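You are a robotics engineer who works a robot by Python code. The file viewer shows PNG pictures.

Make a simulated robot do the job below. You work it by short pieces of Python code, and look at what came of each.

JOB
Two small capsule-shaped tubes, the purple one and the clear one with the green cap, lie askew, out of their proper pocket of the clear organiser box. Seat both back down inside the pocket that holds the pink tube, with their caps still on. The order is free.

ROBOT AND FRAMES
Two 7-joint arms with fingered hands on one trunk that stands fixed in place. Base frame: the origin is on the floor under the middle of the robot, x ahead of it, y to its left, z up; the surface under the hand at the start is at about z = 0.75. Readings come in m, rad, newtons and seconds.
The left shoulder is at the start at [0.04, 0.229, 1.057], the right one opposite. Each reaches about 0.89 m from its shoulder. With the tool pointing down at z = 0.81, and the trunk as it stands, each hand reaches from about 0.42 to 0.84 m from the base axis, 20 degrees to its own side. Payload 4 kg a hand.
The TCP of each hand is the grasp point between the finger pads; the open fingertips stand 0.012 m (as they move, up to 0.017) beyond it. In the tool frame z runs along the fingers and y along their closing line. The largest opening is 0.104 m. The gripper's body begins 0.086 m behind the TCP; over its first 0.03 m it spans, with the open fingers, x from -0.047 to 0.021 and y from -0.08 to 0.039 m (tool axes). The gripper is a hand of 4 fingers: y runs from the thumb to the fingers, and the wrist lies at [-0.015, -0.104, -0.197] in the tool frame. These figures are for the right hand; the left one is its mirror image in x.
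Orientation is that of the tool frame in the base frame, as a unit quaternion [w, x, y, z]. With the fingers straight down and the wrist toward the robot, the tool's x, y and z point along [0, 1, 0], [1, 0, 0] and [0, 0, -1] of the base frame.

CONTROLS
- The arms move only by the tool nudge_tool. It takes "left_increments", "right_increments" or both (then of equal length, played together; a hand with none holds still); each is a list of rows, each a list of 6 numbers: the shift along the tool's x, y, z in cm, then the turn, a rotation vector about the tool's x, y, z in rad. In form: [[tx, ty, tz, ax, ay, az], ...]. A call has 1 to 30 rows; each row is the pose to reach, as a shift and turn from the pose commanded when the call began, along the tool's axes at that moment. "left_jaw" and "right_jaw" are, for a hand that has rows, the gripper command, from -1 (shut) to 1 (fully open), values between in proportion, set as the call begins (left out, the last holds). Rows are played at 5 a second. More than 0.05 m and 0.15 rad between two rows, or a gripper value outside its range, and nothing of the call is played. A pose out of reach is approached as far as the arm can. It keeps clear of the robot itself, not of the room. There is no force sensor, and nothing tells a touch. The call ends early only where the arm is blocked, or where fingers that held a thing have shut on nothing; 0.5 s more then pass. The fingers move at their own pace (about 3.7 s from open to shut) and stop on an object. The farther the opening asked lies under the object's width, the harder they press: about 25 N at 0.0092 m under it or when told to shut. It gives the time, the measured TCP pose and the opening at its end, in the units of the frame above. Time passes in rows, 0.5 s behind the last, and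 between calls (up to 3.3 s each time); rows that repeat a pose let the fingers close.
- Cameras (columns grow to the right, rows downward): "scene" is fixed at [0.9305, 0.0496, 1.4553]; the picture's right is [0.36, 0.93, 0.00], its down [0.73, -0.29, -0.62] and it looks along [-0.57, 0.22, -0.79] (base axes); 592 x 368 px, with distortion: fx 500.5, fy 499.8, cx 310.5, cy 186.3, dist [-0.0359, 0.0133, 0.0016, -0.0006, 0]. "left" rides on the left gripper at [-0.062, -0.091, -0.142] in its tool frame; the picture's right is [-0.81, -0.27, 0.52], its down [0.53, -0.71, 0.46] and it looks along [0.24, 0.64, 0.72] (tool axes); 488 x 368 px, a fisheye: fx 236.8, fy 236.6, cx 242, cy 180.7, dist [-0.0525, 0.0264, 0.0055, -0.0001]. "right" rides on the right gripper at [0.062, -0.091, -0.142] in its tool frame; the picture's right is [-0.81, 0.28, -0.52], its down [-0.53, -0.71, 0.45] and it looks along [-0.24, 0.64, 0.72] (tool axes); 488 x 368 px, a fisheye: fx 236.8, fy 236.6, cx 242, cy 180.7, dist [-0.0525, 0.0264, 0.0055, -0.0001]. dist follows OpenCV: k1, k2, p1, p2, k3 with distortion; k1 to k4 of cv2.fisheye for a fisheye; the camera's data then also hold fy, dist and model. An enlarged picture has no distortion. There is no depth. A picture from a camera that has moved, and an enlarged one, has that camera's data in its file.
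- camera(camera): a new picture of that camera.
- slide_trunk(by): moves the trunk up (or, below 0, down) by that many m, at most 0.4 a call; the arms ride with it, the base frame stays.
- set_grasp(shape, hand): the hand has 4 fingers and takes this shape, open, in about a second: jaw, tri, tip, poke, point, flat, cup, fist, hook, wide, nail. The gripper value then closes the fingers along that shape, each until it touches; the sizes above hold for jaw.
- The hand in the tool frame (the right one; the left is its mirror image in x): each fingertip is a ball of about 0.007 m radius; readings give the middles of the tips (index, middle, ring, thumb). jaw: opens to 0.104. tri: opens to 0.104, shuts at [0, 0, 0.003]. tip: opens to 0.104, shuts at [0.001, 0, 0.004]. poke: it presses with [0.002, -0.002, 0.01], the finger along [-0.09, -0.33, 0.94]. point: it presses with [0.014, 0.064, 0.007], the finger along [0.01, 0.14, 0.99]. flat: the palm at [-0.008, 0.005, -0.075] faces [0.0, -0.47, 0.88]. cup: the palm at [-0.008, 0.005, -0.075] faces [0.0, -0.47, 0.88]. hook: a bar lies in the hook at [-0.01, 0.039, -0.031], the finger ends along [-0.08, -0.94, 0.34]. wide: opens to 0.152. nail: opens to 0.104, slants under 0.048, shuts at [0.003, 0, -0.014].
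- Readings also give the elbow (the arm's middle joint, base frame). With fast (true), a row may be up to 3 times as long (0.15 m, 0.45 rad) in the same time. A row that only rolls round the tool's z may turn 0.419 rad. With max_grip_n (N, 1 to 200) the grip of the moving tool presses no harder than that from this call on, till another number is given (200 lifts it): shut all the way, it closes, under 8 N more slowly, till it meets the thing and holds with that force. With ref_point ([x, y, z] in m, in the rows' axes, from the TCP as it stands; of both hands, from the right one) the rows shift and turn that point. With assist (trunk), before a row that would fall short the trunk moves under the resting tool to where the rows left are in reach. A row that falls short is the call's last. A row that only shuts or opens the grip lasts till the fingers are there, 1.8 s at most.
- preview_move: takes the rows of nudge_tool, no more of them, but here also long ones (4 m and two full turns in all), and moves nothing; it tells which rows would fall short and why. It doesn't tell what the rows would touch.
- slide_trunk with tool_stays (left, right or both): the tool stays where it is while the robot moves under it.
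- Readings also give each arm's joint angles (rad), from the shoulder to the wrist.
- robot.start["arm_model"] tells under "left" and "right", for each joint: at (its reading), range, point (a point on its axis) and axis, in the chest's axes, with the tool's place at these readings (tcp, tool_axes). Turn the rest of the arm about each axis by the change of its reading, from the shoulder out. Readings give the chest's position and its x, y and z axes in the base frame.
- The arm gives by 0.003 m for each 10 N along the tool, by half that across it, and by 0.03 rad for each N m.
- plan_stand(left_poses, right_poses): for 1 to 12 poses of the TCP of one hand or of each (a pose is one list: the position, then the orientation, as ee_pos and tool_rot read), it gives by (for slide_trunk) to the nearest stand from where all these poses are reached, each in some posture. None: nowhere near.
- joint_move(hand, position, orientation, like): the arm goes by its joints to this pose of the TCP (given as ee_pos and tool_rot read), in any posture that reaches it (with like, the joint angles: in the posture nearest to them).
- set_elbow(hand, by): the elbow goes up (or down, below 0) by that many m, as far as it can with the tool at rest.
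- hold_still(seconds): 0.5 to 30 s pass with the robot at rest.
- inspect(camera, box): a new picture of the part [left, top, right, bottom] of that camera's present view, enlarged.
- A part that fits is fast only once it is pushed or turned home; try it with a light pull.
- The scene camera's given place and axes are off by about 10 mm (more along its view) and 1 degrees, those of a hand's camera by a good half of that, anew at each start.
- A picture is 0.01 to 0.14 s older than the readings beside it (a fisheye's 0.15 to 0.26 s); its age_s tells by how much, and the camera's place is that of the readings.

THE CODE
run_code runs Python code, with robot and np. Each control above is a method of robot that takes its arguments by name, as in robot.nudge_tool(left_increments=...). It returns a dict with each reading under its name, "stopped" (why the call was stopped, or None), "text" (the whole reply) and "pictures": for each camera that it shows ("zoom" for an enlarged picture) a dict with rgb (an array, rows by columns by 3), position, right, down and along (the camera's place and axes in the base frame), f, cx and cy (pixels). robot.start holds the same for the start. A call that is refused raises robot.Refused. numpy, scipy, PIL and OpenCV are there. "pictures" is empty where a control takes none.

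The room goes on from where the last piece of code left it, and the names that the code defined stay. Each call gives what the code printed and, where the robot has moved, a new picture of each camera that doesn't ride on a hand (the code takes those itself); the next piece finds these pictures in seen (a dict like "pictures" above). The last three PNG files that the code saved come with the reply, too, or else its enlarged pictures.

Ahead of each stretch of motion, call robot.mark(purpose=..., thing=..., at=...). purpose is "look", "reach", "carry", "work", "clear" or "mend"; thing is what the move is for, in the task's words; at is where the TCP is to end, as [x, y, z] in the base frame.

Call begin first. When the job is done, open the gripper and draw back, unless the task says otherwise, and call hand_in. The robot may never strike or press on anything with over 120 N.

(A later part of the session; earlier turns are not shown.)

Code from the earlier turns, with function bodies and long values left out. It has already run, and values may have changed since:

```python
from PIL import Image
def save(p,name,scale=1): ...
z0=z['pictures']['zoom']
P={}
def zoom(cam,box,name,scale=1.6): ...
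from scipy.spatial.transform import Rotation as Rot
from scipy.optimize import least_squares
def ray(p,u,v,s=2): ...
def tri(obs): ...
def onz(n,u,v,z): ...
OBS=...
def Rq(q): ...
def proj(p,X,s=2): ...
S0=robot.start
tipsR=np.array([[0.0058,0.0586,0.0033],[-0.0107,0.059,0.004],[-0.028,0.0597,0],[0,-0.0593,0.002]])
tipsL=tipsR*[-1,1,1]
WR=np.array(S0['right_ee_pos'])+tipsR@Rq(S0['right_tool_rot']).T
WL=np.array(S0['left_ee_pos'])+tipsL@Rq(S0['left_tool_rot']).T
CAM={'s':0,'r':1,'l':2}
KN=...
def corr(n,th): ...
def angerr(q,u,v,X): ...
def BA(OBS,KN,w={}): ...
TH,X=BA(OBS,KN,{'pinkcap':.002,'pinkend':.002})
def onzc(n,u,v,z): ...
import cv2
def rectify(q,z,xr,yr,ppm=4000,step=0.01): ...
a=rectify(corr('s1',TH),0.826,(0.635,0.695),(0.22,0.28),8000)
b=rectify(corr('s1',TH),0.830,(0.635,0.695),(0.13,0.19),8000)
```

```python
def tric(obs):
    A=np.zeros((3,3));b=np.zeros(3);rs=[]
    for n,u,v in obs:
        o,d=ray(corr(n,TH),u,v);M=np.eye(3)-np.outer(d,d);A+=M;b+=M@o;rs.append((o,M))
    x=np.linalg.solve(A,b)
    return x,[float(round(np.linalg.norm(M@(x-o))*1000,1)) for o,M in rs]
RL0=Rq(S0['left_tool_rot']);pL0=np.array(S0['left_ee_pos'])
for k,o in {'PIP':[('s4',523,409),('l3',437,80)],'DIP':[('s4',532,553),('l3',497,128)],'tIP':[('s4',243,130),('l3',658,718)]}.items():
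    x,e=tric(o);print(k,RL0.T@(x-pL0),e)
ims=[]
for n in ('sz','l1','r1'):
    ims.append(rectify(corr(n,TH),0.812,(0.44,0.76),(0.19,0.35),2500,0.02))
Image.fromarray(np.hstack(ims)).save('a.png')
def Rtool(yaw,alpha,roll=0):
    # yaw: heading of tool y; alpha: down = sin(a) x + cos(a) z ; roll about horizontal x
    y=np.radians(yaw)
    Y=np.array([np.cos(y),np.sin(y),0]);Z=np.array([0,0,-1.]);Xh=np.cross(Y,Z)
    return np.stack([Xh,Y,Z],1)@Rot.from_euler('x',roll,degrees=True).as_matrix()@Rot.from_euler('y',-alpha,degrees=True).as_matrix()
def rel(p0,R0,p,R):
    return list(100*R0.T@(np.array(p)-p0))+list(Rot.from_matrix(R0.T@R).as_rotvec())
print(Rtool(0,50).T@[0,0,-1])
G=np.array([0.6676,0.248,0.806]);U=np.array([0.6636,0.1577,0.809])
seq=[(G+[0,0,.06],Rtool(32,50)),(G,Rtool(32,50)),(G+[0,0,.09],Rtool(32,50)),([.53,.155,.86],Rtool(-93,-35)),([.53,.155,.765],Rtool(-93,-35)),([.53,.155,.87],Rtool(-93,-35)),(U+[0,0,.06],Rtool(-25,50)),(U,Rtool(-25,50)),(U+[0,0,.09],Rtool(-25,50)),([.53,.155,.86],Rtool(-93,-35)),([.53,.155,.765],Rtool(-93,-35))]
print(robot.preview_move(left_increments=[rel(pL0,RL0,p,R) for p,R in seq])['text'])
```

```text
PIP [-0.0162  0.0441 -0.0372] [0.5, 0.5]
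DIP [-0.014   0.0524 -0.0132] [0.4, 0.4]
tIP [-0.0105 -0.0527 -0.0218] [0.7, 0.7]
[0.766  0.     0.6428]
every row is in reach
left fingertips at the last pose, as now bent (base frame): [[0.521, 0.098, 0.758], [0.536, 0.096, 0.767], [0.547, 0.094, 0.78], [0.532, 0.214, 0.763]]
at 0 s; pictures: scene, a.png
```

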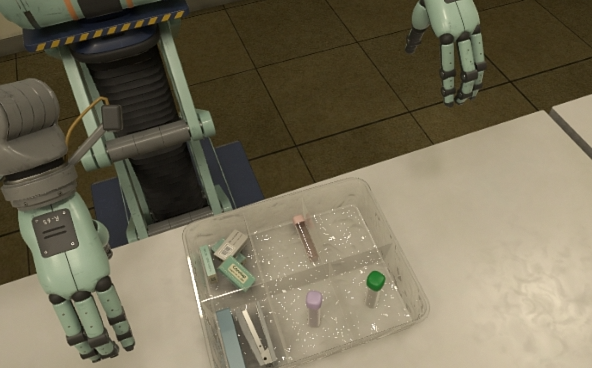

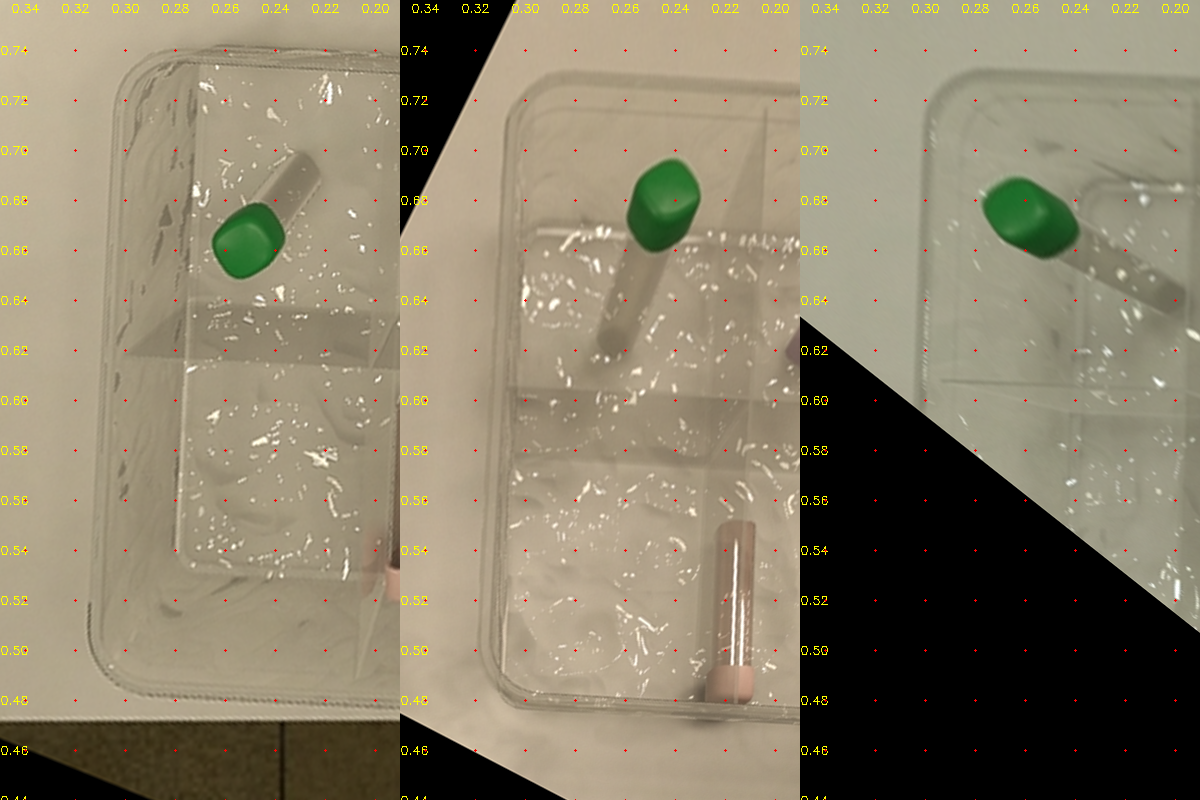

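```python
robot.mark(purpose='reach',thing='clear tube with the green cap',at=[0.6676,0.248,0.806])
r=robot.set_grasp(shape='tip',hand='left');print(r['text'])
zoom('scene',[380,0,520,115],'s5',2)
zoom('left',[130,110,300,320],'l5',2)
```

```text
t: 0.9
left_ee_pos: [0.4776, 0.4087, 0.9889]
left_tool_rot: [-0.003, 0.707, 0.707, 0.001]
left_gripper_width: 0.1035
left_shape: tip
left_fingertips: [[0.0004, 0.0586, 0.0025], [0.0095, -0.0042, -0.0422], [0.0244, -0.0069, -0.0509], [0.0003, -0.0592, 0.0017]]
left_joint angles: [0.749, 1.129, -0.07, 2.049, 1.185, -1.796, 0.466]
left_elbow: [0.1638, 0.5408, 0.968]
right_ee_pos: [0.6227, -0.0692, 0.9366]
right_tool_rot: [0.0, 0.707, 0.707, 0.0]
right_gripper_width: 0.1036
right_shape: jaw
right_fingertips: [[0.0051, 0.0585, 0.0031], [-0.0104, 0.0588, 0.0034], [-0.0283, 0.0591, 0.0003], [0.0004, -0.0585, 0.0023]]
right_joint angles: [1.353, 0.382, -1.023, 1.653, 0.778, -1.719, 0.977]
right_elbow: [0.3637, -0.3336, 0.9982]
trunk travel left (down, up): [-0.262, 0.245]
chest position: [0.0153, -0.0002, 1.0568]
chest axes: [[0.9999, -0.0002, -0.0136], [0.0002, 1.0, 0.0], [0.0136, 0.0, 0.9999]]
s5 (373, 592, 3) 1590.2 -151.7 600.6
l5 (488, 488, 3) 444.2 314.3 151.2
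at 1 s; pictures: scene, s5.png, l5.png
```

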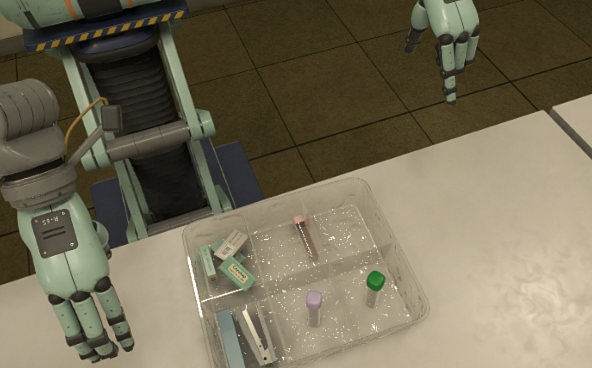

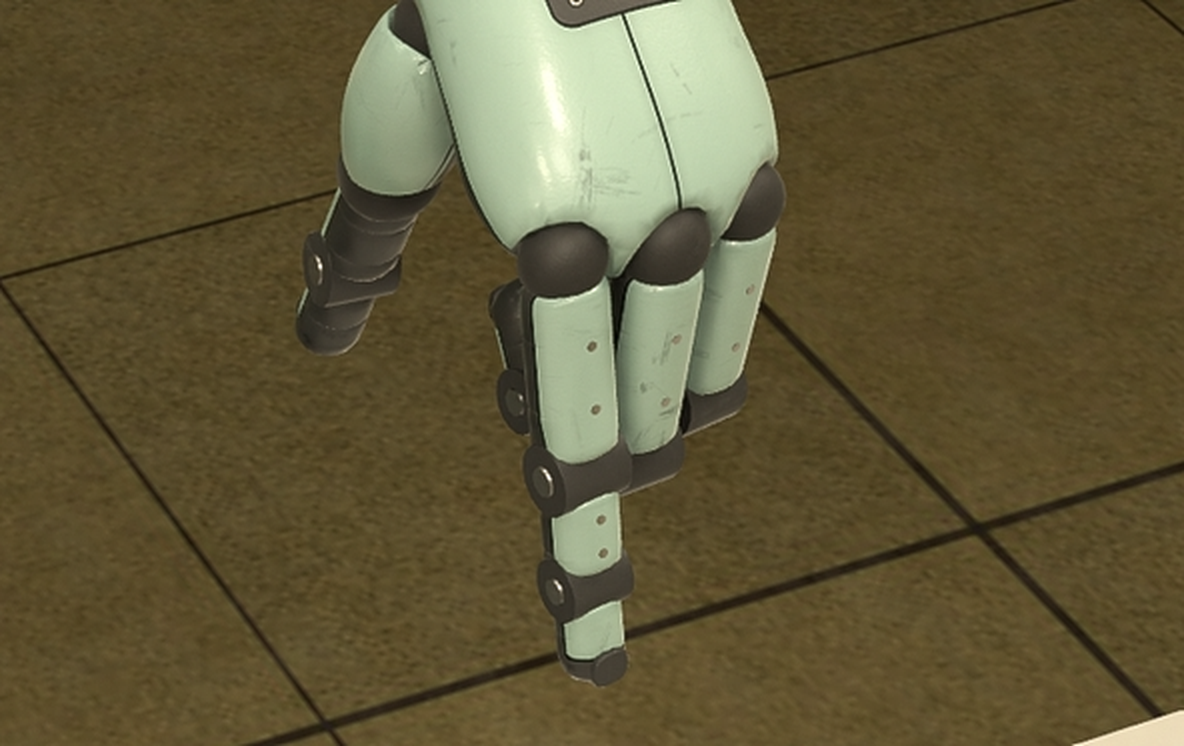

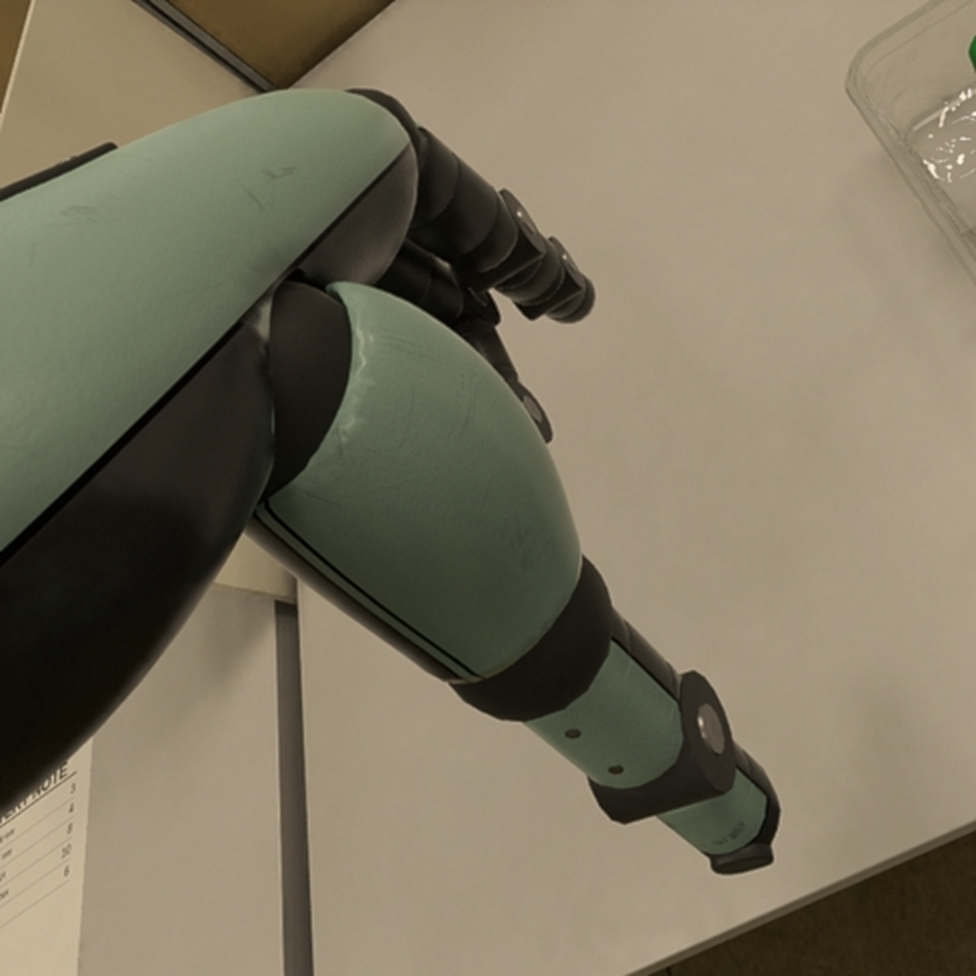

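```python
def pose(r,h='left'): return np.array(r[h+'_ee_pos']),Rq(r[h+'_tool_rot'])
p1,R1=pose(r)
for k,o in {'PIP':[('s5',543,481),('l5',525,223)],'DIP':[('s5',556,588),('l5',568,263)],'tIP':[('s5',315,267),('l5',711,727)],'mDIP':[('s5',516,397),('l5',532,410)],'itip':[('s5',590,648),('l5',571,299)],'ttip':[('s5',328,323),('l5',745,815)]}.items():
    x,e=tric(o);print(k,R1.T@(x-p1),e)
def onx(n,u,v,xt,p,R):
    o,d=ray(corr(n,TH),u,v);o=R.T@(o-p);d=R.T@d;return o+d*(xt-o[0])/d[0],d
for k,u,v,xt in [('iMCP',563,262,-.012),('mMCP',667,248,.0115),('rMCP',748,203,.035),('mPIP',640,462,.0105),('rPIP',708,403,.03)]:
    print(k,*onx('s5',u,v,xt,p1,R1))
zoom('scene',[0,170,150,368],'s6',2)
```

```text
PIP [-0.0136  0.0435 -0.0377] [0.1, 0.1]
DIP [-0.01    0.0515 -0.0144] [0.0, 0.0]
tIP [-0.0106 -0.0522 -0.0227] [0.6, 0.6]
mDIP [ 0.0014  0.01   -0.0288] [0.5, 0.5]
itip [-0.0013  0.0567  0.0011] [0.2, 0.2]
ttip [-0.0004 -0.0592  0.001 ] [0.3, 0.3]
iMCP [-0.012   0.0309 -0.0813] [ 0.5189 -0.6275  0.5805]
mMCP [ 0.0115  0.0318 -0.0785] [ 0.5433 -0.6136  0.5731]
rMCP [ 0.035   0.0245 -0.0776] [ 0.563  -0.6081  0.5596]
mPIP [ 0.0105  0.0425 -0.034 ] [ 0.5265 -0.5808  0.6209]
rPIP [ 0.03    0.0357 -0.0379] [ 0.545  -0.5806  0.6049]
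s6 (373, 592, 3) 930.1 590.6 31.2
at 1 s; pictures: s6.png
```

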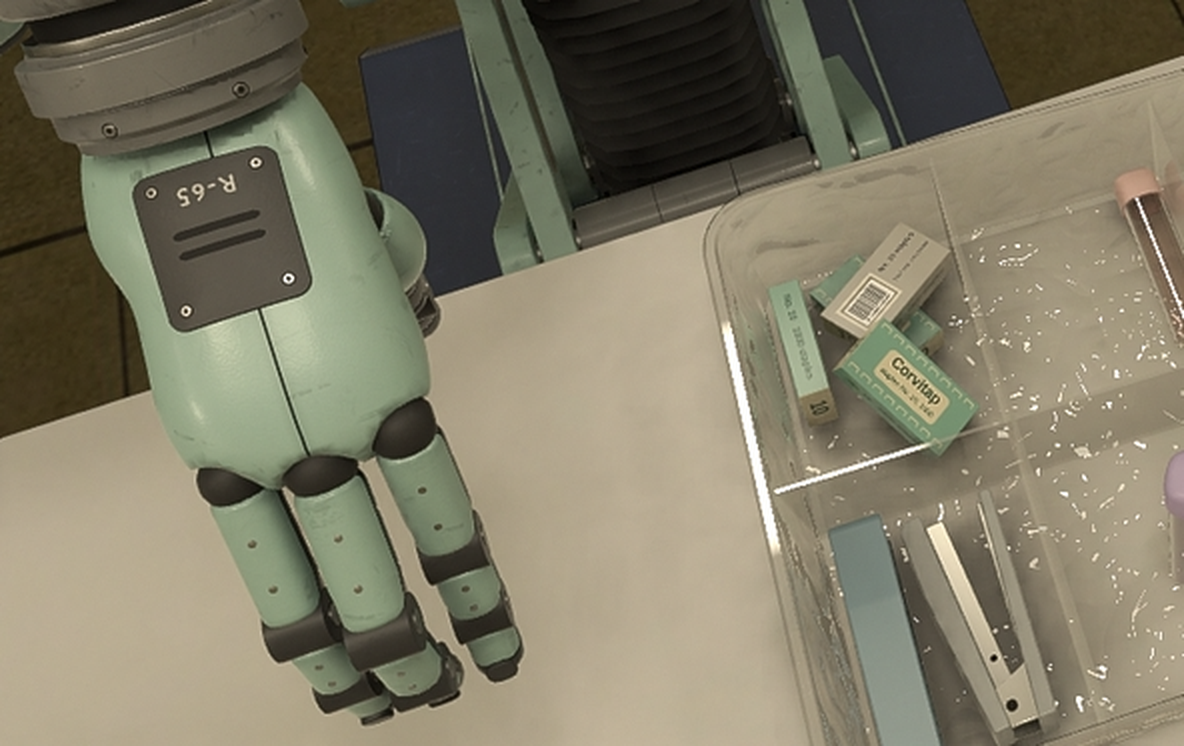

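```python
def chain(pts,step=0.005):
    out=[]
    for a,b in zip(pts[:-1],pts[1:]):
        a=np.array(a);b=np.array(b);n=max(2,int(np.linalg.norm(b[:3]-a[:3])/step)+1)
        out+= [a+(b-a)*t for t in np.linspace(0,1,n)]
    return out
def handmodel(w):
    h=w/2+0.0072;s=(0.059-h)/(0.059-0.017)
    L=lambda a,b:a+(b-a)*s
    H=chain([(0,h,.003,.0075),(-.002,L(.0515,.023),-.014,.0095),(-.005,L(.0435,.030),-.0375,.011),(-.012,.031,-.081,.012)])
    H+=chain([(0,-h,.002,.008),(-.001,L(-.052,-.023),-.0225,.011),(-.001,L(-.044,-.028),-.052,.012),(-.002,L(-.04,-.03),-.07,.017),(-.003,-.033,-.10,.016)])
    H+=chain([(.0095,-.004,-.042,.0075),(.010,.010,-.029,.0095),(.0105,.038,-.031,.011),(.0115,.032,-.0785,.012)])
    H+=chain([(.0244,-.007,-.051,.0075),(.026,.006,-.036,.0095),(.03,.032,-.035,.011),(.035,.0245,-.0776,.012)])
    H+=chain([(.033,.02,-.083,.014),(.028,-.045,-.125,.02)])+chain([(-.010,.026,-.086,.014),(-.004,-.045,-.125,.02)])
    H+=[np.array([.012,-.065,-.145,.045]),np.array([.015,-.104,-.197,.05]),np.array([-.062,-.095,-.148,.025])]
    return np.array(H)
# box frame: origin at divider crossing A, u along the cross divider
by=np.radians(-2.9);BR=Rot.from_euler('z',by).as_matrix();BO=np.array([0.6075,0.2049,0])
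def tob(x): return (np.asarray(x)-BO)@BR
def fromb(x): return np.asarray(x)@BR.T+BO
def boxd(q,lo,hi):
    lo=np.array(lo);hi=np.array(hi);d=np.abs(q-(lo+hi)/2)-(hi-lo)/2
    return np.linalg.norm(np.maximum(d,0),axis=1)+np.minimum(d.max(1),0)
def segd(q,a,b):
    a=np.array(a);b=np.array(b);t=np.clip((q-a)@(b-a)/((b-a)@(b-a)),0,1);return np.linalg.norm(q-a-t[:,None]*(b-a),axis=1)
def envd(Wp,caps=()):
    q=tob(Wp);D={}
    D['floor']=q[:,2]-0.7505
    D['long']=boxd(q,(-.001,-.2,.7),(.001,.1,.8005))
    D['ldiv']=boxd(q,(-.13,-.001,.7),(.125,.001,.8005))
    D['rdiv']=boxd(q,(-.13,-.2,.7),(.125,-.0975,.8005))
    D['near']=np.minimum(segd(q[:,[0,2]],(-.116,.75),(-.126,.805))-.001,segd(q[:,[0,2]],(-.126,.805),(-.133,.805))-.002)
    D['far']=np.minimum(segd(q[:,[0,2]],(.114,.75),(.122,.805))-.001,segd(q[:,[0,2]],(.122,.805),(.133,.805))-.002)
    D['left']=np.minimum(segd(q[:,[1,2]],(.089,.75),(.1,.805))-.001,segd(q[:,[1,2]],(.1,.805),(.108,.805))-.002)
    for n,a,b,rr in caps: D[n]=segd(Wp,a,b)-rr
    return D
PINK=('pink',(.498,.1985,.7605),(.567,.195,.7595),.0105)
PUR=('purple',(.664,.1577,.76),(.6633,.1577,.823),.013)
def clear(p,R,H,caps=()):
    D=envd(p+H[:,:3]@R.T,caps);return {k:float(np.round((v-H[:,3]).min()*1000,1)) for k,v in D.items()}
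H40=handmodel(.042)
C0=np.array([0,0,.003])
for zz in (.806,.812,.8215):
  for al in (35,45,55,65):
    for yw in (32,-58):
        R=Rtool(yw,al);c=clear(np.array([.6676,.248,zz])-R@C0,R,H40,[PUR]);print('G',zz,al,yw,min(c.items(),key=lambda t:t[1]),end=' | ')
    for yw in (-25,65):
        R=Rtool(yw,al);c=clear(np.array([.6636,.1577,zz+.004])-R@C0,R,H40);print('P',yw,min(c.items(),key=lambda t:t[1]),end=' | ')
    print()
# side profiles of the tubes
def side(n,c,zr=(.74,.84),ppm=8000):
    q=corr(n,TH);v=np.array(c)-q['position'][:2];v/=np.linalg.norm(v);t=np.array([v[1],-v[0],0])
    zs=np.arange(zr[1],zr[0],-1/ppm);ss=np.arange(-.018,.018,1/ppm)
    Gd=np.array([c[0],c[1],0])+ss[None,:,None]*t+zs[:,None,None]*np.array([0,0,1])-q['position']
    zz=Gd@q['along'];u=q['f']*(Gd@q['right'])/zz+q['cx'];vv=q['f']*(Gd@q['down'])/zz+q['cy']
    im=cv2.remap(q['rgb'],u.astype('f4'),vv.astype('f4'),cv2.INTER_CUBIC)
    for z in np.arange(zr[0],zr[1],.01):
        rr=int((zr[1]-z)*ppm);cv2.putText(im,'%.2f'%z,(0,rr+4),0,.4,(255,255,0),1)
        for s in (-.01,0,.01): cv2.circle(im,(int((s+.018)*ppm),rr),1,(255,0,0),-1)
    print(n,'elev',np.degrees(np.arctan2(q['position'][2]-.815,np.linalg.norm(np.array(c)-q['position'][:2]))))
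    return im
Image.fromarray(np.hstack([side(n,c) for c in ((.6676,.248),(.6636,.1577)) for n in ('l2','r2')])).save('a.png')
```

```text
G 0.806 35 32 ('left', 1.9) | G 0.806 35 -58 ('far', 3.8) | P -25 ('far', 12.1) | P 65 ('ldiv', 12.1) | 
G 0.806 45 32 ('left', -6.3) | G 0.806 45 -58 ('far', -3.8) | P -25 ('far', 6.1) | P 65 ('ldiv', 4.4) | 
G 0.806 55 32 ('left', -12.4) | G 0.806 55 -58 ('far', -10.2) | P -25 ('ldiv', -0.2) | P 65 ('ldiv', -3.8) | 
G 0.806 65 32 ('left', -10.0) | G 0.806 65 -58 ('far', -11.9) | P -25 ('ldiv', -8.9) | P 65 ('ldiv', -9.9) | 
G 0.812 35 32 ('left', 7.9) | G 0.812 35 -58 ('far', 9.3) | P -25 ('far', 16.9) | P 65 ('ldiv', 15.6) | 
G 0.812 45 32 ('left', -0.3) | G 0.812 45 -58 ('far', 1.2) | P -25 ('far', 10.0) | P 65 ('ldiv', 10.3) | 
G 0.812 55 32 ('left', -8.8) | G 0.812 55 -58 ('far', -5.8) | P -25 ('far', 4.8) | P 65 ('ldiv', 2.0) | 
G 0.812 65 32 ('left', -11.1) | G 0.812 65 -58 ('far', -12.5) | P -25 ('ldiv', -3.4) | P 65 ('ldiv', -6.2) | 
G 0.8215 35 32 ('left', 17.4) | G 0.8215 35 -58 ('far', 18.4) | P -25 ('far', 25.2) | P 65 ('ldiv', 22.8) | 
G 0.8215 45 32 ('left', 9.2) | G 0.8215 45 -58 ('far', 10.1) | P -25 ('far', 17.6) | P 65 ('ldiv', 19.8) | 
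G 0.8215 55 32 ('left', 0.7) | G 0.8215 55 -58 ('far', 2.1) | P -25 ('far', 10.7) | P 65 ('ldiv', 11.4) | 
G 0.8215 65 32 ('left', -7.6) | G 0.8215 65 -58 ('far', -5.2) | P -25 ('far', 5.6) | P 65 ('ldiv', 3.0) | 
l2 elev 47.37620702430334
r2 elev 43.342027752582204
l2 elev 43.918983683348394
r2 elev 52.19472461800211
at 1 s; pictures: a.png
```

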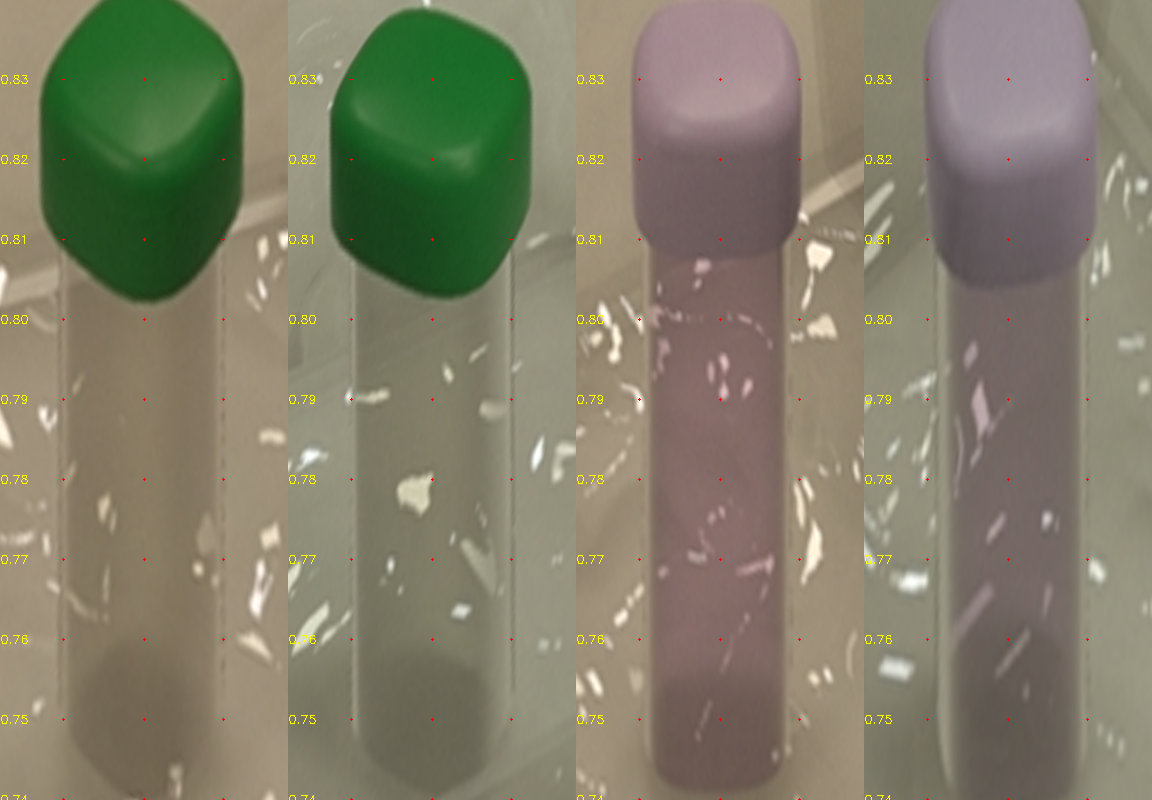

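```python
from scipy.optimize import minimize
def place(x,al,l):
    # x: pinch x,y ; yaw of tube (cap->bottom), tilt (bottom lower), roll, bottom-centre height
    px,py,yw,tl,ro,zb=x
    Rt=Rot.from_euler('ZYX',[yw,tl,ro],degrees=True).as_matrix() # tube frame: x=d
    d=Rt[:,0];c=np.array([px,py,zb-d[2]*l])
    R=Rt@Rtool(-90,al-90)
    return c-R@C0,R,c,d
def cons_one(x,al,l,L,H,caps):
    p,R,c,d=place(x,al,l)
    D=envd(p+H[:,:3]@R.T,caps);out={k:(v-H[:,3]).min() for k,v in D.items()}
    out['floor']+=0.001
    T=np.array([c+d*t for t in np.linspace(l-L+.008,l-.007,12)])
    D=envd(T,caps)
    for k,v in D.items():
        if k!='floor': out['t_'+k]=(v-.0105).min()
    return out
def rest(x,al,l,L):
    p,R,c,d=place(x,al,l);b=c+d*l;h=d*[1,1,0];h/=np.linalg.norm(h)
    b[2]=.76;return ('t1',b-h*.009,b-h*(L-.01),.011)
def solve(al1,l1,w1,al2,l2,w2,m=.003,n=10,seed=0,maxroll=25):
    H1=handmodel(w1+.007);H2=handmodel(w2+.007);rng=np.random.default_rng(seed);best=[]
    sc=np.array([.01,.01,10,10,10]*2)
    def un(v): v=v*sc;return list(v[:5])+[.7605],list(v[5:])+[.7605]
    def cn(v):
        a,b=un(v)
        return 100*(np.array(list(cons_one(a,al1,l1,.08,H1,[PINK,PUR]).values())+list(cons_one(b,al2,l2,.084,H2,[PINK,rest(a,al1,l1,.08)]).values()))-m)
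    for i in range(n):
        v0=np.array([.53,rng.uniform(.13,.18),rng.uniform(-25,20),30,0,.53,rng.uniform(.13,.18),rng.uniform(-25,20),30,0])/sc
        bd=[(49,60),(11,20),(-9,9),(0,6),(-maxroll/10,maxroll/10)]*2
        s=minimize(lambda v:v[3]**2+v[8]**2+.02*(v[4]**2+v[9]**2),v0,constraints={'type':'ineq','fun':cn},bounds=bd,method='SLSQP',options={'maxiter':50})
        if cn(s.x).min()>-.03: best.append((s.fun,s.x*sc))
    best.sort(key=lambda t:t[0]);return best
import time;t=time.time()
for a in [(33,.056,.018,45,.059,.0175),(50,.072,.022,60,.075,.021),(50,.072,.022,45,.059,.0175)]:
    b=solve(*a,n=6);print(a,time.time()-t)
    for f,v in b[:4]: print('  ',round(f,2),v)
```

```text
(33, 0.056, 0.018, 45, 0.059, 0.0175) 2.0444235801696777
   4.28 [  0.5398   0.1412 -18.8264  12.9598 -14.6566   0.5406   0.16    -2.0142
  15.8479 -15.1274]
   5.44 [  0.5445   0.1702   6.2553  15.3137  12.6385   0.5492   0.1517 -37.1684
  17.4764   7.1129]
   5.44 [  0.5445   0.1702   6.2553  15.3137  12.6385   0.5492   0.1517 -37.1684
  17.4764   7.1129]
   5.58 [  0.5431   0.1587  -8.4518  13.3027  -6.4957   0.5259   0.1467 -29.2231
  19.4877   1.8399]
(50, 0.072, 0.022, 60, 0.075, 0.021) 4.593557357788086
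   1.99 [  0.5275   0.1421 -18.3914   6.7797 -16.6033   0.5253   0.1596  15.3214
  11.9748 -15.1897]
   2.13 [  0.5307   0.1586  18.0143   9.6937  -5.5064   0.5077   0.1423 -14.5657
  10.4041 -22.4934]
   2.48 [ 0.5277  0.1712  1.2575 11.4412 14.5723  0.5096  0.1505 -3.8685 10.5641
 -7.1306]
   3.4 [  0.5277   0.1712   1.2575  11.4412  14.5723   0.5182   0.1571 -22.7011
  14.3137   3.4841]
(50, 0.072, 0.022, 45, 0.059, 0.0175) 6.616469144821167
   2.69 [  0.5275   0.1421 -18.3914   6.7797 -16.6033   0.5428   0.1604  15.1038
  14.5783 -15.0336]
   4.28 [  0.5277   0.1725  -0.5293  11.8018  14.102    0.5498   0.1526 -38.3805
  16.8261   9.2754]
   4.53 [  0.5278   0.1733  -1.5994  12.0561  13.5709   0.5438   0.1426 -24.8706
  17.4266  -2.1364]
   4.63 [  0.5264   0.1565   1.4437   8.8501  -6.2366   0.5447   0.1431 -25.8556
  19.6021   1.6   ]
at 1 s; pictures: none, as the robot has not moved
```

```python
from scipy.spatial.transform import RotationSpline
from scipy.interpolate import PchipInterpolator
CMD={'p':p1.copy(),'R':R1.copy()}
def path(wps,vmax=.03,wmax=.12,nmin=3,n=None):
    ps=np.array([CMD['p']]+[np.array(w[0],float) for w in wps]);Rs=[CMD['R']]+[w[1] for w in wps]
    rv=np.array([Rot.from_matrix(Rs[0].T@R).as_rotvec() for R in Rs])
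    seg=[max(np.linalg.norm(ps[i+1]-ps[i])/vmax,Rot.from_matrix(Rs[i].T@Rs[i+1]).magnitude()/wmax,1e-3) for i in range(len(wps))]
    s=np.concatenate([[0],np.cumsum(seg)])
    if n is None: n=max(nmin,int(np.ceil(s[-1]))+3)
    k=np.arange(n)+.5;v=np.minimum(1,np.minimum(k,n-k)/2.5);u=np.cumsum(v)/v.sum()*s[-1]
    pp=PchipInterpolator(s,ps)(u);rr=PchipInterpolator(s,rv)(u)
    return [(p,Rs[0]@Rot.from_rotvec(q).as_matrix()) for p,q in zip(pp,rr)]
def steps(tr):
    t=[(CMD['p'],CMD['R'])]+tr
    return len(tr),max(np.linalg.norm(b[0]-a[0]) for a,b in zip(t,t[1:])),max(Rot.from_matrix(a[1].T@b[1]).magnitude() for a,b in zip(t,t[1:]))
def rows(tr): return [[float(x) for x in rel(CMD['p'],CMD['R'],p,R)] for p,R in tr]
def play(tr,**kw):
    global r
    r=robot.nudge_tool(left_increments=rows(tr),**kw)
    CMD['p'],CMD['R']=tr[-1][0].copy(),tr[-1][1].copy()
    p,R=pose(r)
    print('stopped',r['stopped'],'t',r['t'],'pos',p,'err mm',(p-CMD['p'])*1000,'rot',Rot.from_matrix(CMD['R'].T@R).as_rotvec(),'w',r['left_gripper_width'],r['left_fingertips'],r['left_joint angles'],r['left_elbow'],r['right_ee_pos'],r['chest position'])
    return r
jaw=lambda w:2*w/.104-1
RG=Rtool(31,34);G=np.array([.6677,.2482,.807])-RG@C0
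tr=path([(G-.045*RG[:,2],RG)],vmax=.027);print(steps(tr))
H100=handmodel(.104)
print([min(clear(p,R,H100,[PUR]).values()) for p,R in tr])
pv=robot.preview_move(left_increments=rows(tr))['text'];print(pv)
if pv.startswith('every row'):
    play(tr,left_jaw=jaw(.042))
    zoom('scene',[320,200,470,330],'s7',2)
    zoom('left',[170,150,300,290],'l7',2)
    zoom('right',[10,50,80,140],'r7',2)
```

```text
(13, np.float64(0.02499047615509673), 0.07568881594204614)
[175.2, 168.5, 150.3, 133.6, 118.9, 106.0, 91.9, 79.2, 69.4, 55.8, 41.1, 32.6, 29.8]
every row is in reach
left fingertips at the last pose, as now bent (base frame): [[0.702, 0.3, 0.845], [0.632, 0.297, 0.878], [0.62, 0.311, 0.876], [0.602, 0.241, 0.846]]
stopped None t 4.6 pos [0.6511 0.2713 0.8473] err mm [-2.7757  0.0926  0.5062] rot [-0.0007 -0.      0.0054] w 0.0436 [[-0.0009, 0.0279, 0.0041], [0.0089, -0.004, -0.0467], [0.0257, -0.0075, -0.055], [0.0003, -0.0288, 0.0032]] [0.646, 0.641, -0.316, 1.805, 0.593, -1.346, 1.155] [0.233, 0.425, 0.848] [0.6227, -0.0693, 0.9365] [0.0146, 0.0007, 1.0562]
s7 (373, 592, 3) 1427.5 53.5 -39.3
l7 (488, 488, 3) 739.2 270.1 100.1
r7 (488, 488, 3) 252.8 541.9 541.9
at 5 s; pictures: scene, s7.png, l7.png, r7.png
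```

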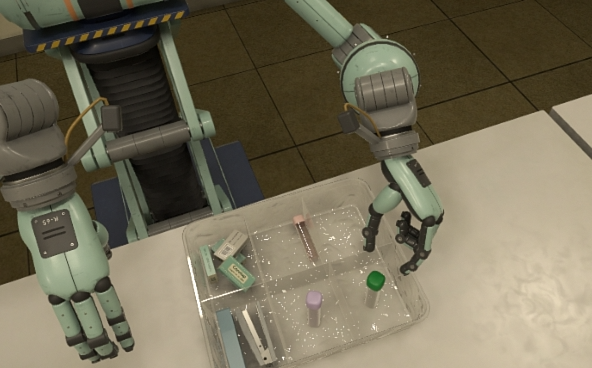

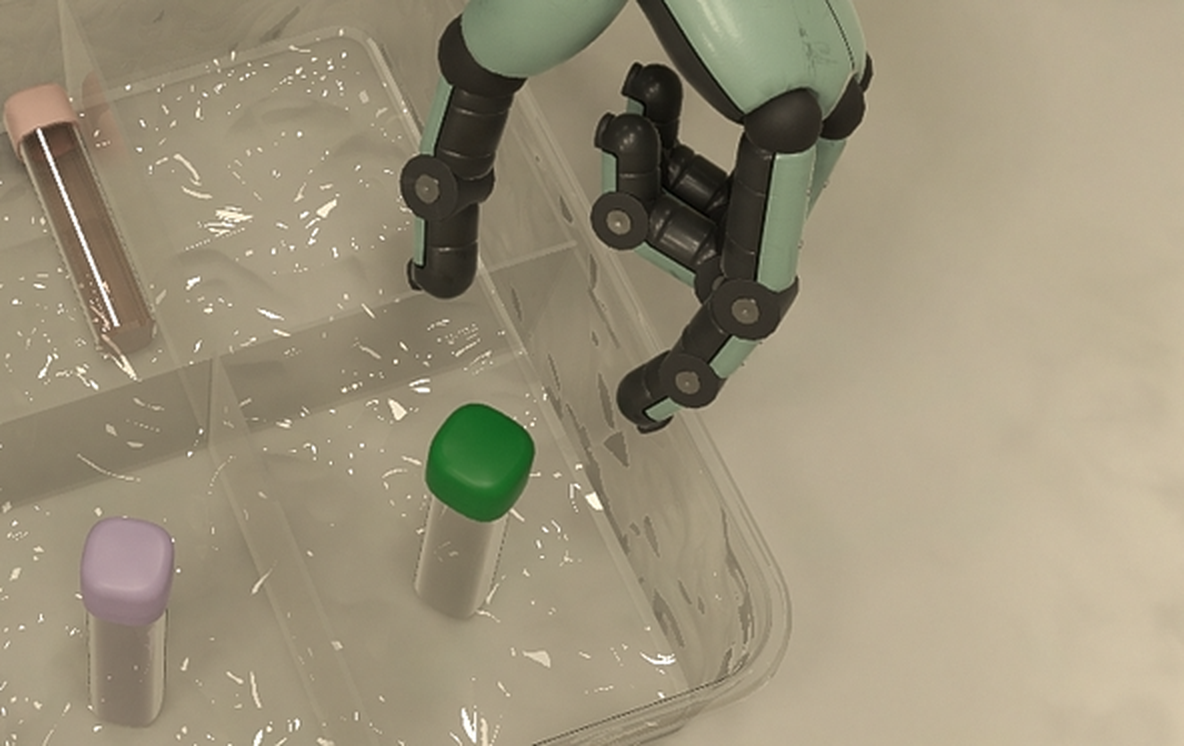

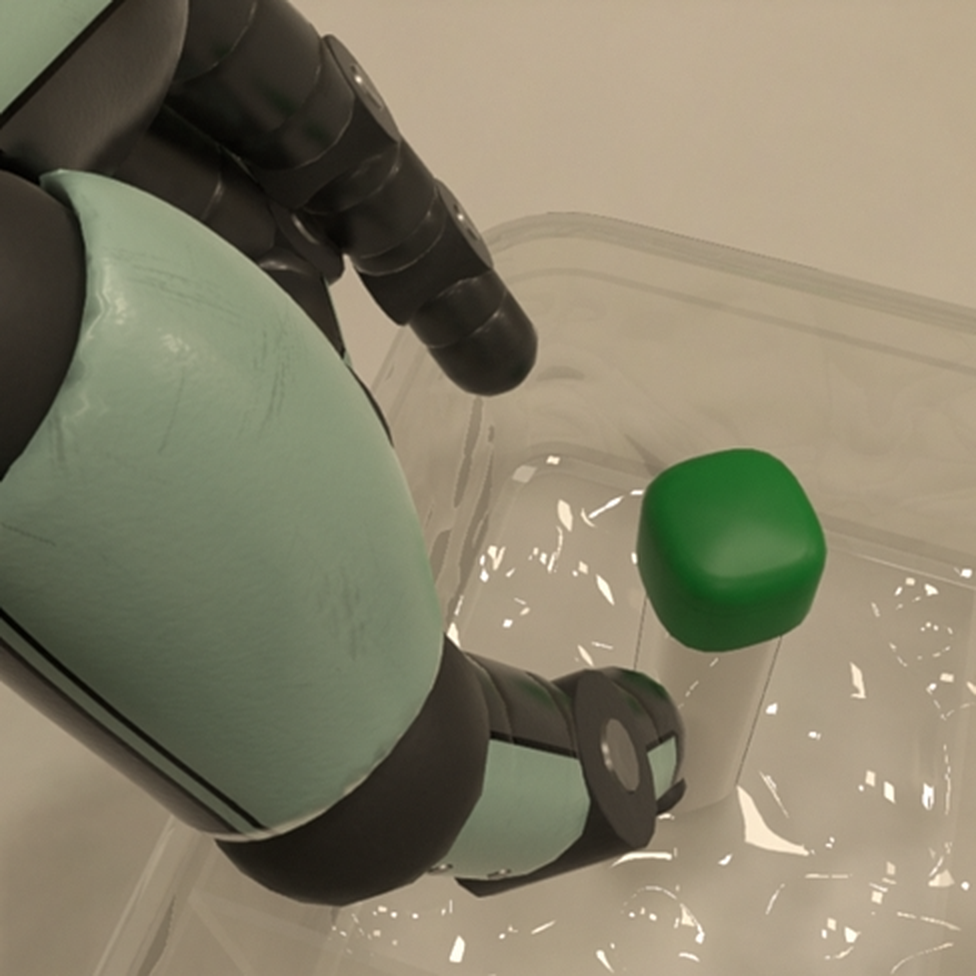

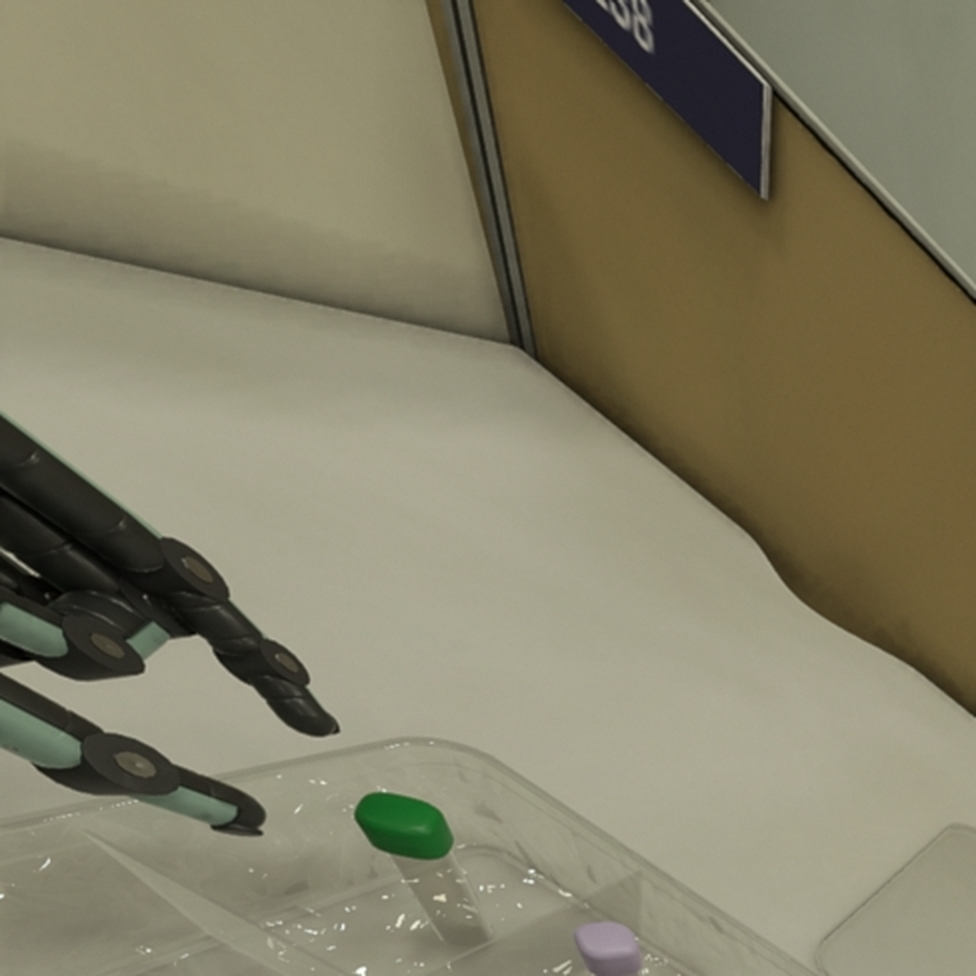

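```python
p2,R2=pose(r)
ft=np.array(r['left_fingertips'])
O7={'PIP':[('s7',744,310),('l7',366,87),('r7',196,568)],'DIP':[('s7',687,382),('l7',463,221),('r7',286,663)],'tIP':[('s7',428,188),('l7',620,755),('r7',135,764)],'mDIP':[('s7',617,223),('r7',106,645)],'itip':[('s7',646,397),('l7',489,347),('r7',307,717)],'ttip':[('s7',446,268),('l7',620,738),('r7',231,809)],'gtop':[('s7',481,444),('l7',732,513),('r7',399,814)]}
for k,o in O7.items():
    x,e=tric(o);print(k,x,R2.T@(x-p2),e)
OBS2=dict(OBS);OBS2['gtop']=OBS['gtop']+O7['gtop']
for k in ('PIP','DIP','tIP','mDIP'): OBS2[k]=O7[k]
KN2=KN+[(n,u,v,p2+R2@[0,.0285,.0038]) for n,u,v in O7['itip']]+[(n,u,v,p2+R2@[0,-.029,.003]) for n,u,v in O7['ttip']]
TH,X=BA(OBS2,KN2,{'pinkcap':.002,'pinkend':.002})
for k,o in O7.items():
    x,e=tric(o);print(k,x,R2.T@(x-p2),e)
Image.fromarray(rectify(corr('l7',TH),0.827,(0.635,0.695),(0.22,0.28),10000)).save('a.png')
```

```text
PIP [0.6818 0.3012 0.883 ] [-0.0116  0.0418 -0.035 ] [0.5, 2.2, 1.9]
DIP [0.6839 0.2899 0.8598] [-0.0076  0.0377 -0.0098] [0.7, 2.5, 2.0]
tIP [0.6177 0.255  0.8648] [-0.0073 -0.037  -0.0163] [1.4, 2.2, 1.7]
mDIP [0.6444 0.2902 0.8695] [ 0.0039  0.004  -0.0294] [0.3, 0.3]
itip [0.6774 0.2849 0.8435] [0.0007 0.0296 0.0042] [0.8, 1.9, 1.7]
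ttip [0.6288 0.2561 0.8431] [ 0.001  -0.027   0.0043] [1.6, 2.1, 2.0]
gtop [0.6684 0.248  0.8299] [-0.0142  0.0029  0.0305] [1.1, 2.5, 1.8]
[[-0.0032 -0.0005  0.007  -0.0146  0.0067  0.0105]
 [-0.0014 -0.0033 -0.0101  0.0062 -0.0097  0.0008]
 [-0.0022 -0.0013 -0.0033  0.0152  0.0007  0.004 ]] 27.611550459109438
gtop [0.6678 0.2478 0.8311] [0.2, 0.8, 1.2, 0.3, 1.1, 0.5]
ptop [0.6636 0.1579 0.8347] [0.1, 0.1, 0.2]
gbot [0.6687 0.2485 0.752 ] [0.6, 0.7, 0.1]
pbot [0.6647 0.1582 0.7512] [0.3, 0.5, 0.4]
Atop [0.6078 0.2052 0.8018] [0.1, 0.2, 0.2]
Abot [0.6082 0.2054 0.7519] [0.3, 0.4, 0.5]
Lfar [0.7274 0.1991 0.8047] [0.2, 0.2]
Rfar [0.7205 0.1026 0.8019] [1.1, 1.1]
longL [0.6123 0.3062 0.8018] [0.4, 0.4]
Btop [0.6025 0.1064 0.8015] [0.5, 0.5]
pinkcap [0.4998 0.1981 0.7631] [1.4, 1.2, 1.6]
pinkend [0.572  0.195  0.7601] [0.6, 1.2, 1.7]
PIP [0.6815 0.301  0.8837] [0.4, 0.4, 0.4]
DIP [0.6835 0.2896 0.8607] [0.4, 0.8, 0.5]
tIP [0.6172 0.2545 0.866 ] [0.6, 0.3, 0.7]
mDIP [0.6448 0.29   0.8716] [0.1, 0.1]
[0.2, 0.9, 0.3, 0.9, 1.6, 1.5, 0.8, 2.5, 0.5, 0.4, 0.5, 0.2, 0.2, 0.9, 0.9, 0.5, 1.5, 1.5, 1.6]
PIP [0.6815 0.301  0.8837] [-0.012   0.0414 -0.0356] [0.4, 0.4, 0.4]
DIP [0.6835 0.2896 0.8607] [-0.0081  0.0373 -0.0106] [0.4, 0.8, 0.5]
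tIP [0.6172 0.2545 0.866 ] [-0.0081 -0.0377 -0.0173] [0.6, 0.3, 0.7]
mDIP [0.6448 0.29   0.8716] [ 0.0024  0.0042 -0.0309] [0.1, 0.1]
itip [0.677  0.2846 0.8446] [0.     0.0291 0.0033] [0.3, 0.1, 0.4]
ttip [0.6283 0.2557 0.8444] [ 0.0001 -0.0276  0.0033] [1.0, 0.3, 1.1]
gtop [0.668  0.2478 0.8312] [-0.0149  0.0025  0.0295] [0.5, 0.9, 0.6]
at 5 s; pictures: a.png
```

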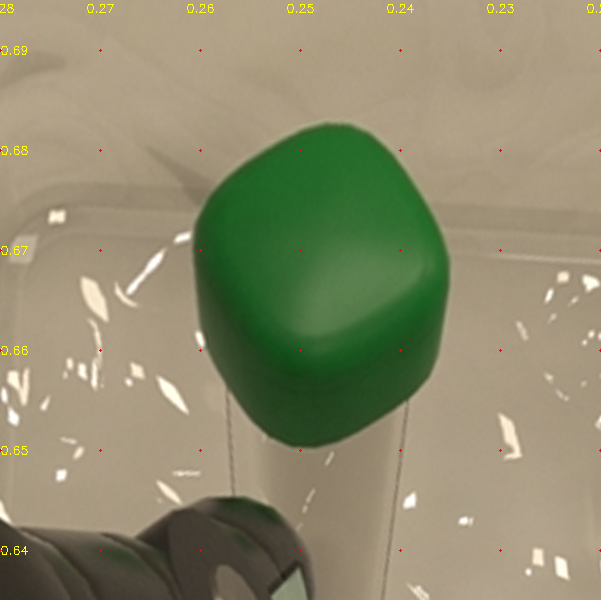

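```python
for k,u,v,xt in [('tMCP',483,52,0),('iMCP',783,123,-.012),('mPIP',728,277,.0105),('rtip',655,90,.0257),('mtip',633,140,.009)]:
    print(k,*onx('s7',u,v,xt,p2,R2))
CMD['p']=CMD['p']+[-.002,.0002,0]
BO=np.array([0.608,0.2052,0.001])
def handmodel(w):
    h=w/2+0.0068;s=(0.0285-h)/(0.0285-0.017)
    L=lambda a,b:a+(b-a)*s
    H=chain([(0,h,.0038,.0075),(-.001,L(.0373,.029),-.010,.0085),(-.004,L(.0414,.038),-.0356,.0105),(-.012,.031,-.081,.012)])
    H+=chain([(0,-h,.003,.008),(-.000,L(-.038,-.029),-.0165,.0105),(-.000,L(-.042,-.037),-.051,.012),(-.002,L(-.04,-.036),-.07,.017),(-.003,-.033,-.10,.016)])
    H+=chain([(.009,-.004,-.047,.0075),(.010,.004,-.031,.0095),(.0105,.032,-.031,.011),(.0115,.032,-.0785,.012)])
    H+=chain([(.0257,-.0075,-.055,.0075),(.027,.0,-.039,.0095),(.03,.026,-.036,.011),(.035,.0245,-.0776,.012)])
    H+=chain([(.033,.02,-.083,.014),(.028,-.045,-.125,.02)])+chain([(-.010,.026,-.086,.014),(-.004,-.045,-.125,.02)])
    H+=[np.array([.012,-.065,-.145,.045]),np.array([.015,-.104,-.197,.05]),np.array([-.062,-.095,-.148,.025])]
    return np.array(H)
H40=handmodel(.043);C0=np.array([0,0,.0035])
for zz,al in ((.808,30),(.808,34),(.808,38),(.823,45),(.823,50),(.823,54)):
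    R=Rtool(31,al);print(zz,al,clear(np.array([.668,.248,zz])-R@C0,R,H40,[PUR]))
for a in [(35,.056,.018,45,.059,.0175),(50,.072,.022,60,.075,.021)]:
    b=solve(*a,n=8,m=.002,maxroll=30);print(a)
    for f,v in b[:4]: print('  ',round(f,2),v)
```

```text
tMCP [ 0.     -0.0419 -0.0522] [ 0.8923 -0.241   0.3818]
iMCP [-0.012   0.03   -0.0792] [ 0.9216 -0.1435  0.3607]
mPIP [ 0.0105  0.0315 -0.0299] [ 0.9016 -0.1332  0.4115]
rtip [ 0.0257 -0.0064 -0.0554] [ 0.9106 -0.1854  0.3693]
mtip [ 0.009  -0.0024 -0.0484] [ 0.9039 -0.1832  0.3866]
0.808 30 {'floor': 48.7, 'long': 20.4, 'ldiv': 22.0, 'rdiv': 119.9, 'near': 102.5, 'far': 28.8, 'left': 8.3, 'purple': 57.5}
0.808 34 {'floor': 48.8, 'long': 19.5, 'ldiv': 22.0, 'rdiv': 119.9, 'near': 94.8, 'far': 29.1, 'left': 5.0, 'purple': 57.5}
0.808 38 {'floor': 48.8, 'long': 18.4, 'ldiv': 22.1, 'rdiv': 119.9, 'near': 86.7, 'far': 29.4, 'left': 1.7, 'purple': 57.5}
0.823 45 {'floor': 63.8, 'long': 28.8, 'ldiv': 28.5, 'rdiv': 121.6, 'near': 84.6, 'far': 34.5, 'left': 10.7, 'purple': 57.5}
0.823 50 {'floor': 62.9, 'long': 27.7, 'ldiv': 28.5, 'rdiv': 121.7, 'near': 73.5, 'far': 34.5, 'left': 6.4, 'purple': 57.6}
0.823 54 {'floor': 59.4, 'long': 26.5, 'ldiv': 28.5, 'rdiv': 121.7, 'near': 64.4, 'far': 34.5, 'left': 2.9, 'purple': 57.6}
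(35, 0.056, 0.018, 45, 0.059, 0.0175)
   4.44 [  0.5483   0.1441 -28.9018  12.5618  -3.7033   0.5461   0.1657  18.373
  16.8849  -7.4109]
   4.44 [  0.5483   0.1441 -28.9018  12.5618  -3.7033   0.5461   0.1657  18.373
  16.8849  -7.4109]
   4.86 [  0.5454   0.1681   2.0918  14.8019  12.9464   0.5491   0.1494 -34.6366
  16.1618  10.0592]
   4.86 [  0.5454   0.1681   2.0918  14.802   12.9464   0.5491   0.1494 -34.6366
  16.1618  10.0592]
(50, 0.072, 0.022, 60, 0.075, 0.021)
   2.32 [  0.5321   0.1485 -25.3406   8.7021  -5.7517   0.5192   0.1694  -6.2
  12.3168  14.4503]
   3.48 [  0.5291   0.1642  -8.9469  11.8067   8.1736   0.5203   0.1519 -27.4635
  14.4103   1.1186]
   3.62 [  0.5182   0.1654   8.1925  12.9283   0.9696   0.5323   0.1526 -28.5959
  13.952    5.3106]
   3.62 [  0.5182   0.1654   8.1925  12.9283   0.9696   0.5323   0.1526 -28.5959
  13.952    5.3106]
at 5 s; pictures: none, as the robot has not moved
```

```python
G=np.array([.6682,.248,.8085])-RG@C0
tr=path([(G,RG)],vmax=.014);print(steps(tr))
play(tr)
zoom('scene',[335,230,455,325],'s8',2)
zoom('left',[180,160,290,280],'l8',2)
zoom('right',[15,80,70,140],'r8',2)
```

```text
(7, np.float64(0.009622797533137476), 8.998495068876654e-17)
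stopped None t 6.3 pos [0.6662 0.2517 0.8121] err mm [-0.992   2.0224  0.6984] rot [-0.0002  0.0002  0.007 ] w 0.0436 [[-0.0009, 0.0279, 0.0041], [0.0089, -0.004, -0.0467], [0.0257, -0.0075, -0.055], [0.0003, -0.0288, 0.0032]] [0.63, 0.579, -0.361, 1.737, 0.52, -1.274, 1.159] [0.2363, 0.4062, 0.839] [0.6227, -0.0693, 0.9365] [0.0146, 0.0007, 1.0562]
s8 (373, 592, 3) 1951.9 -35.2 -170.9
l8 (488, 488, 3) 880.9 273.6 79.0
r8 (488, 488, 3) 666.6 1106.8 562.8
at 6 s; pictures: scene, s8.png, l8.png, r8.png
```

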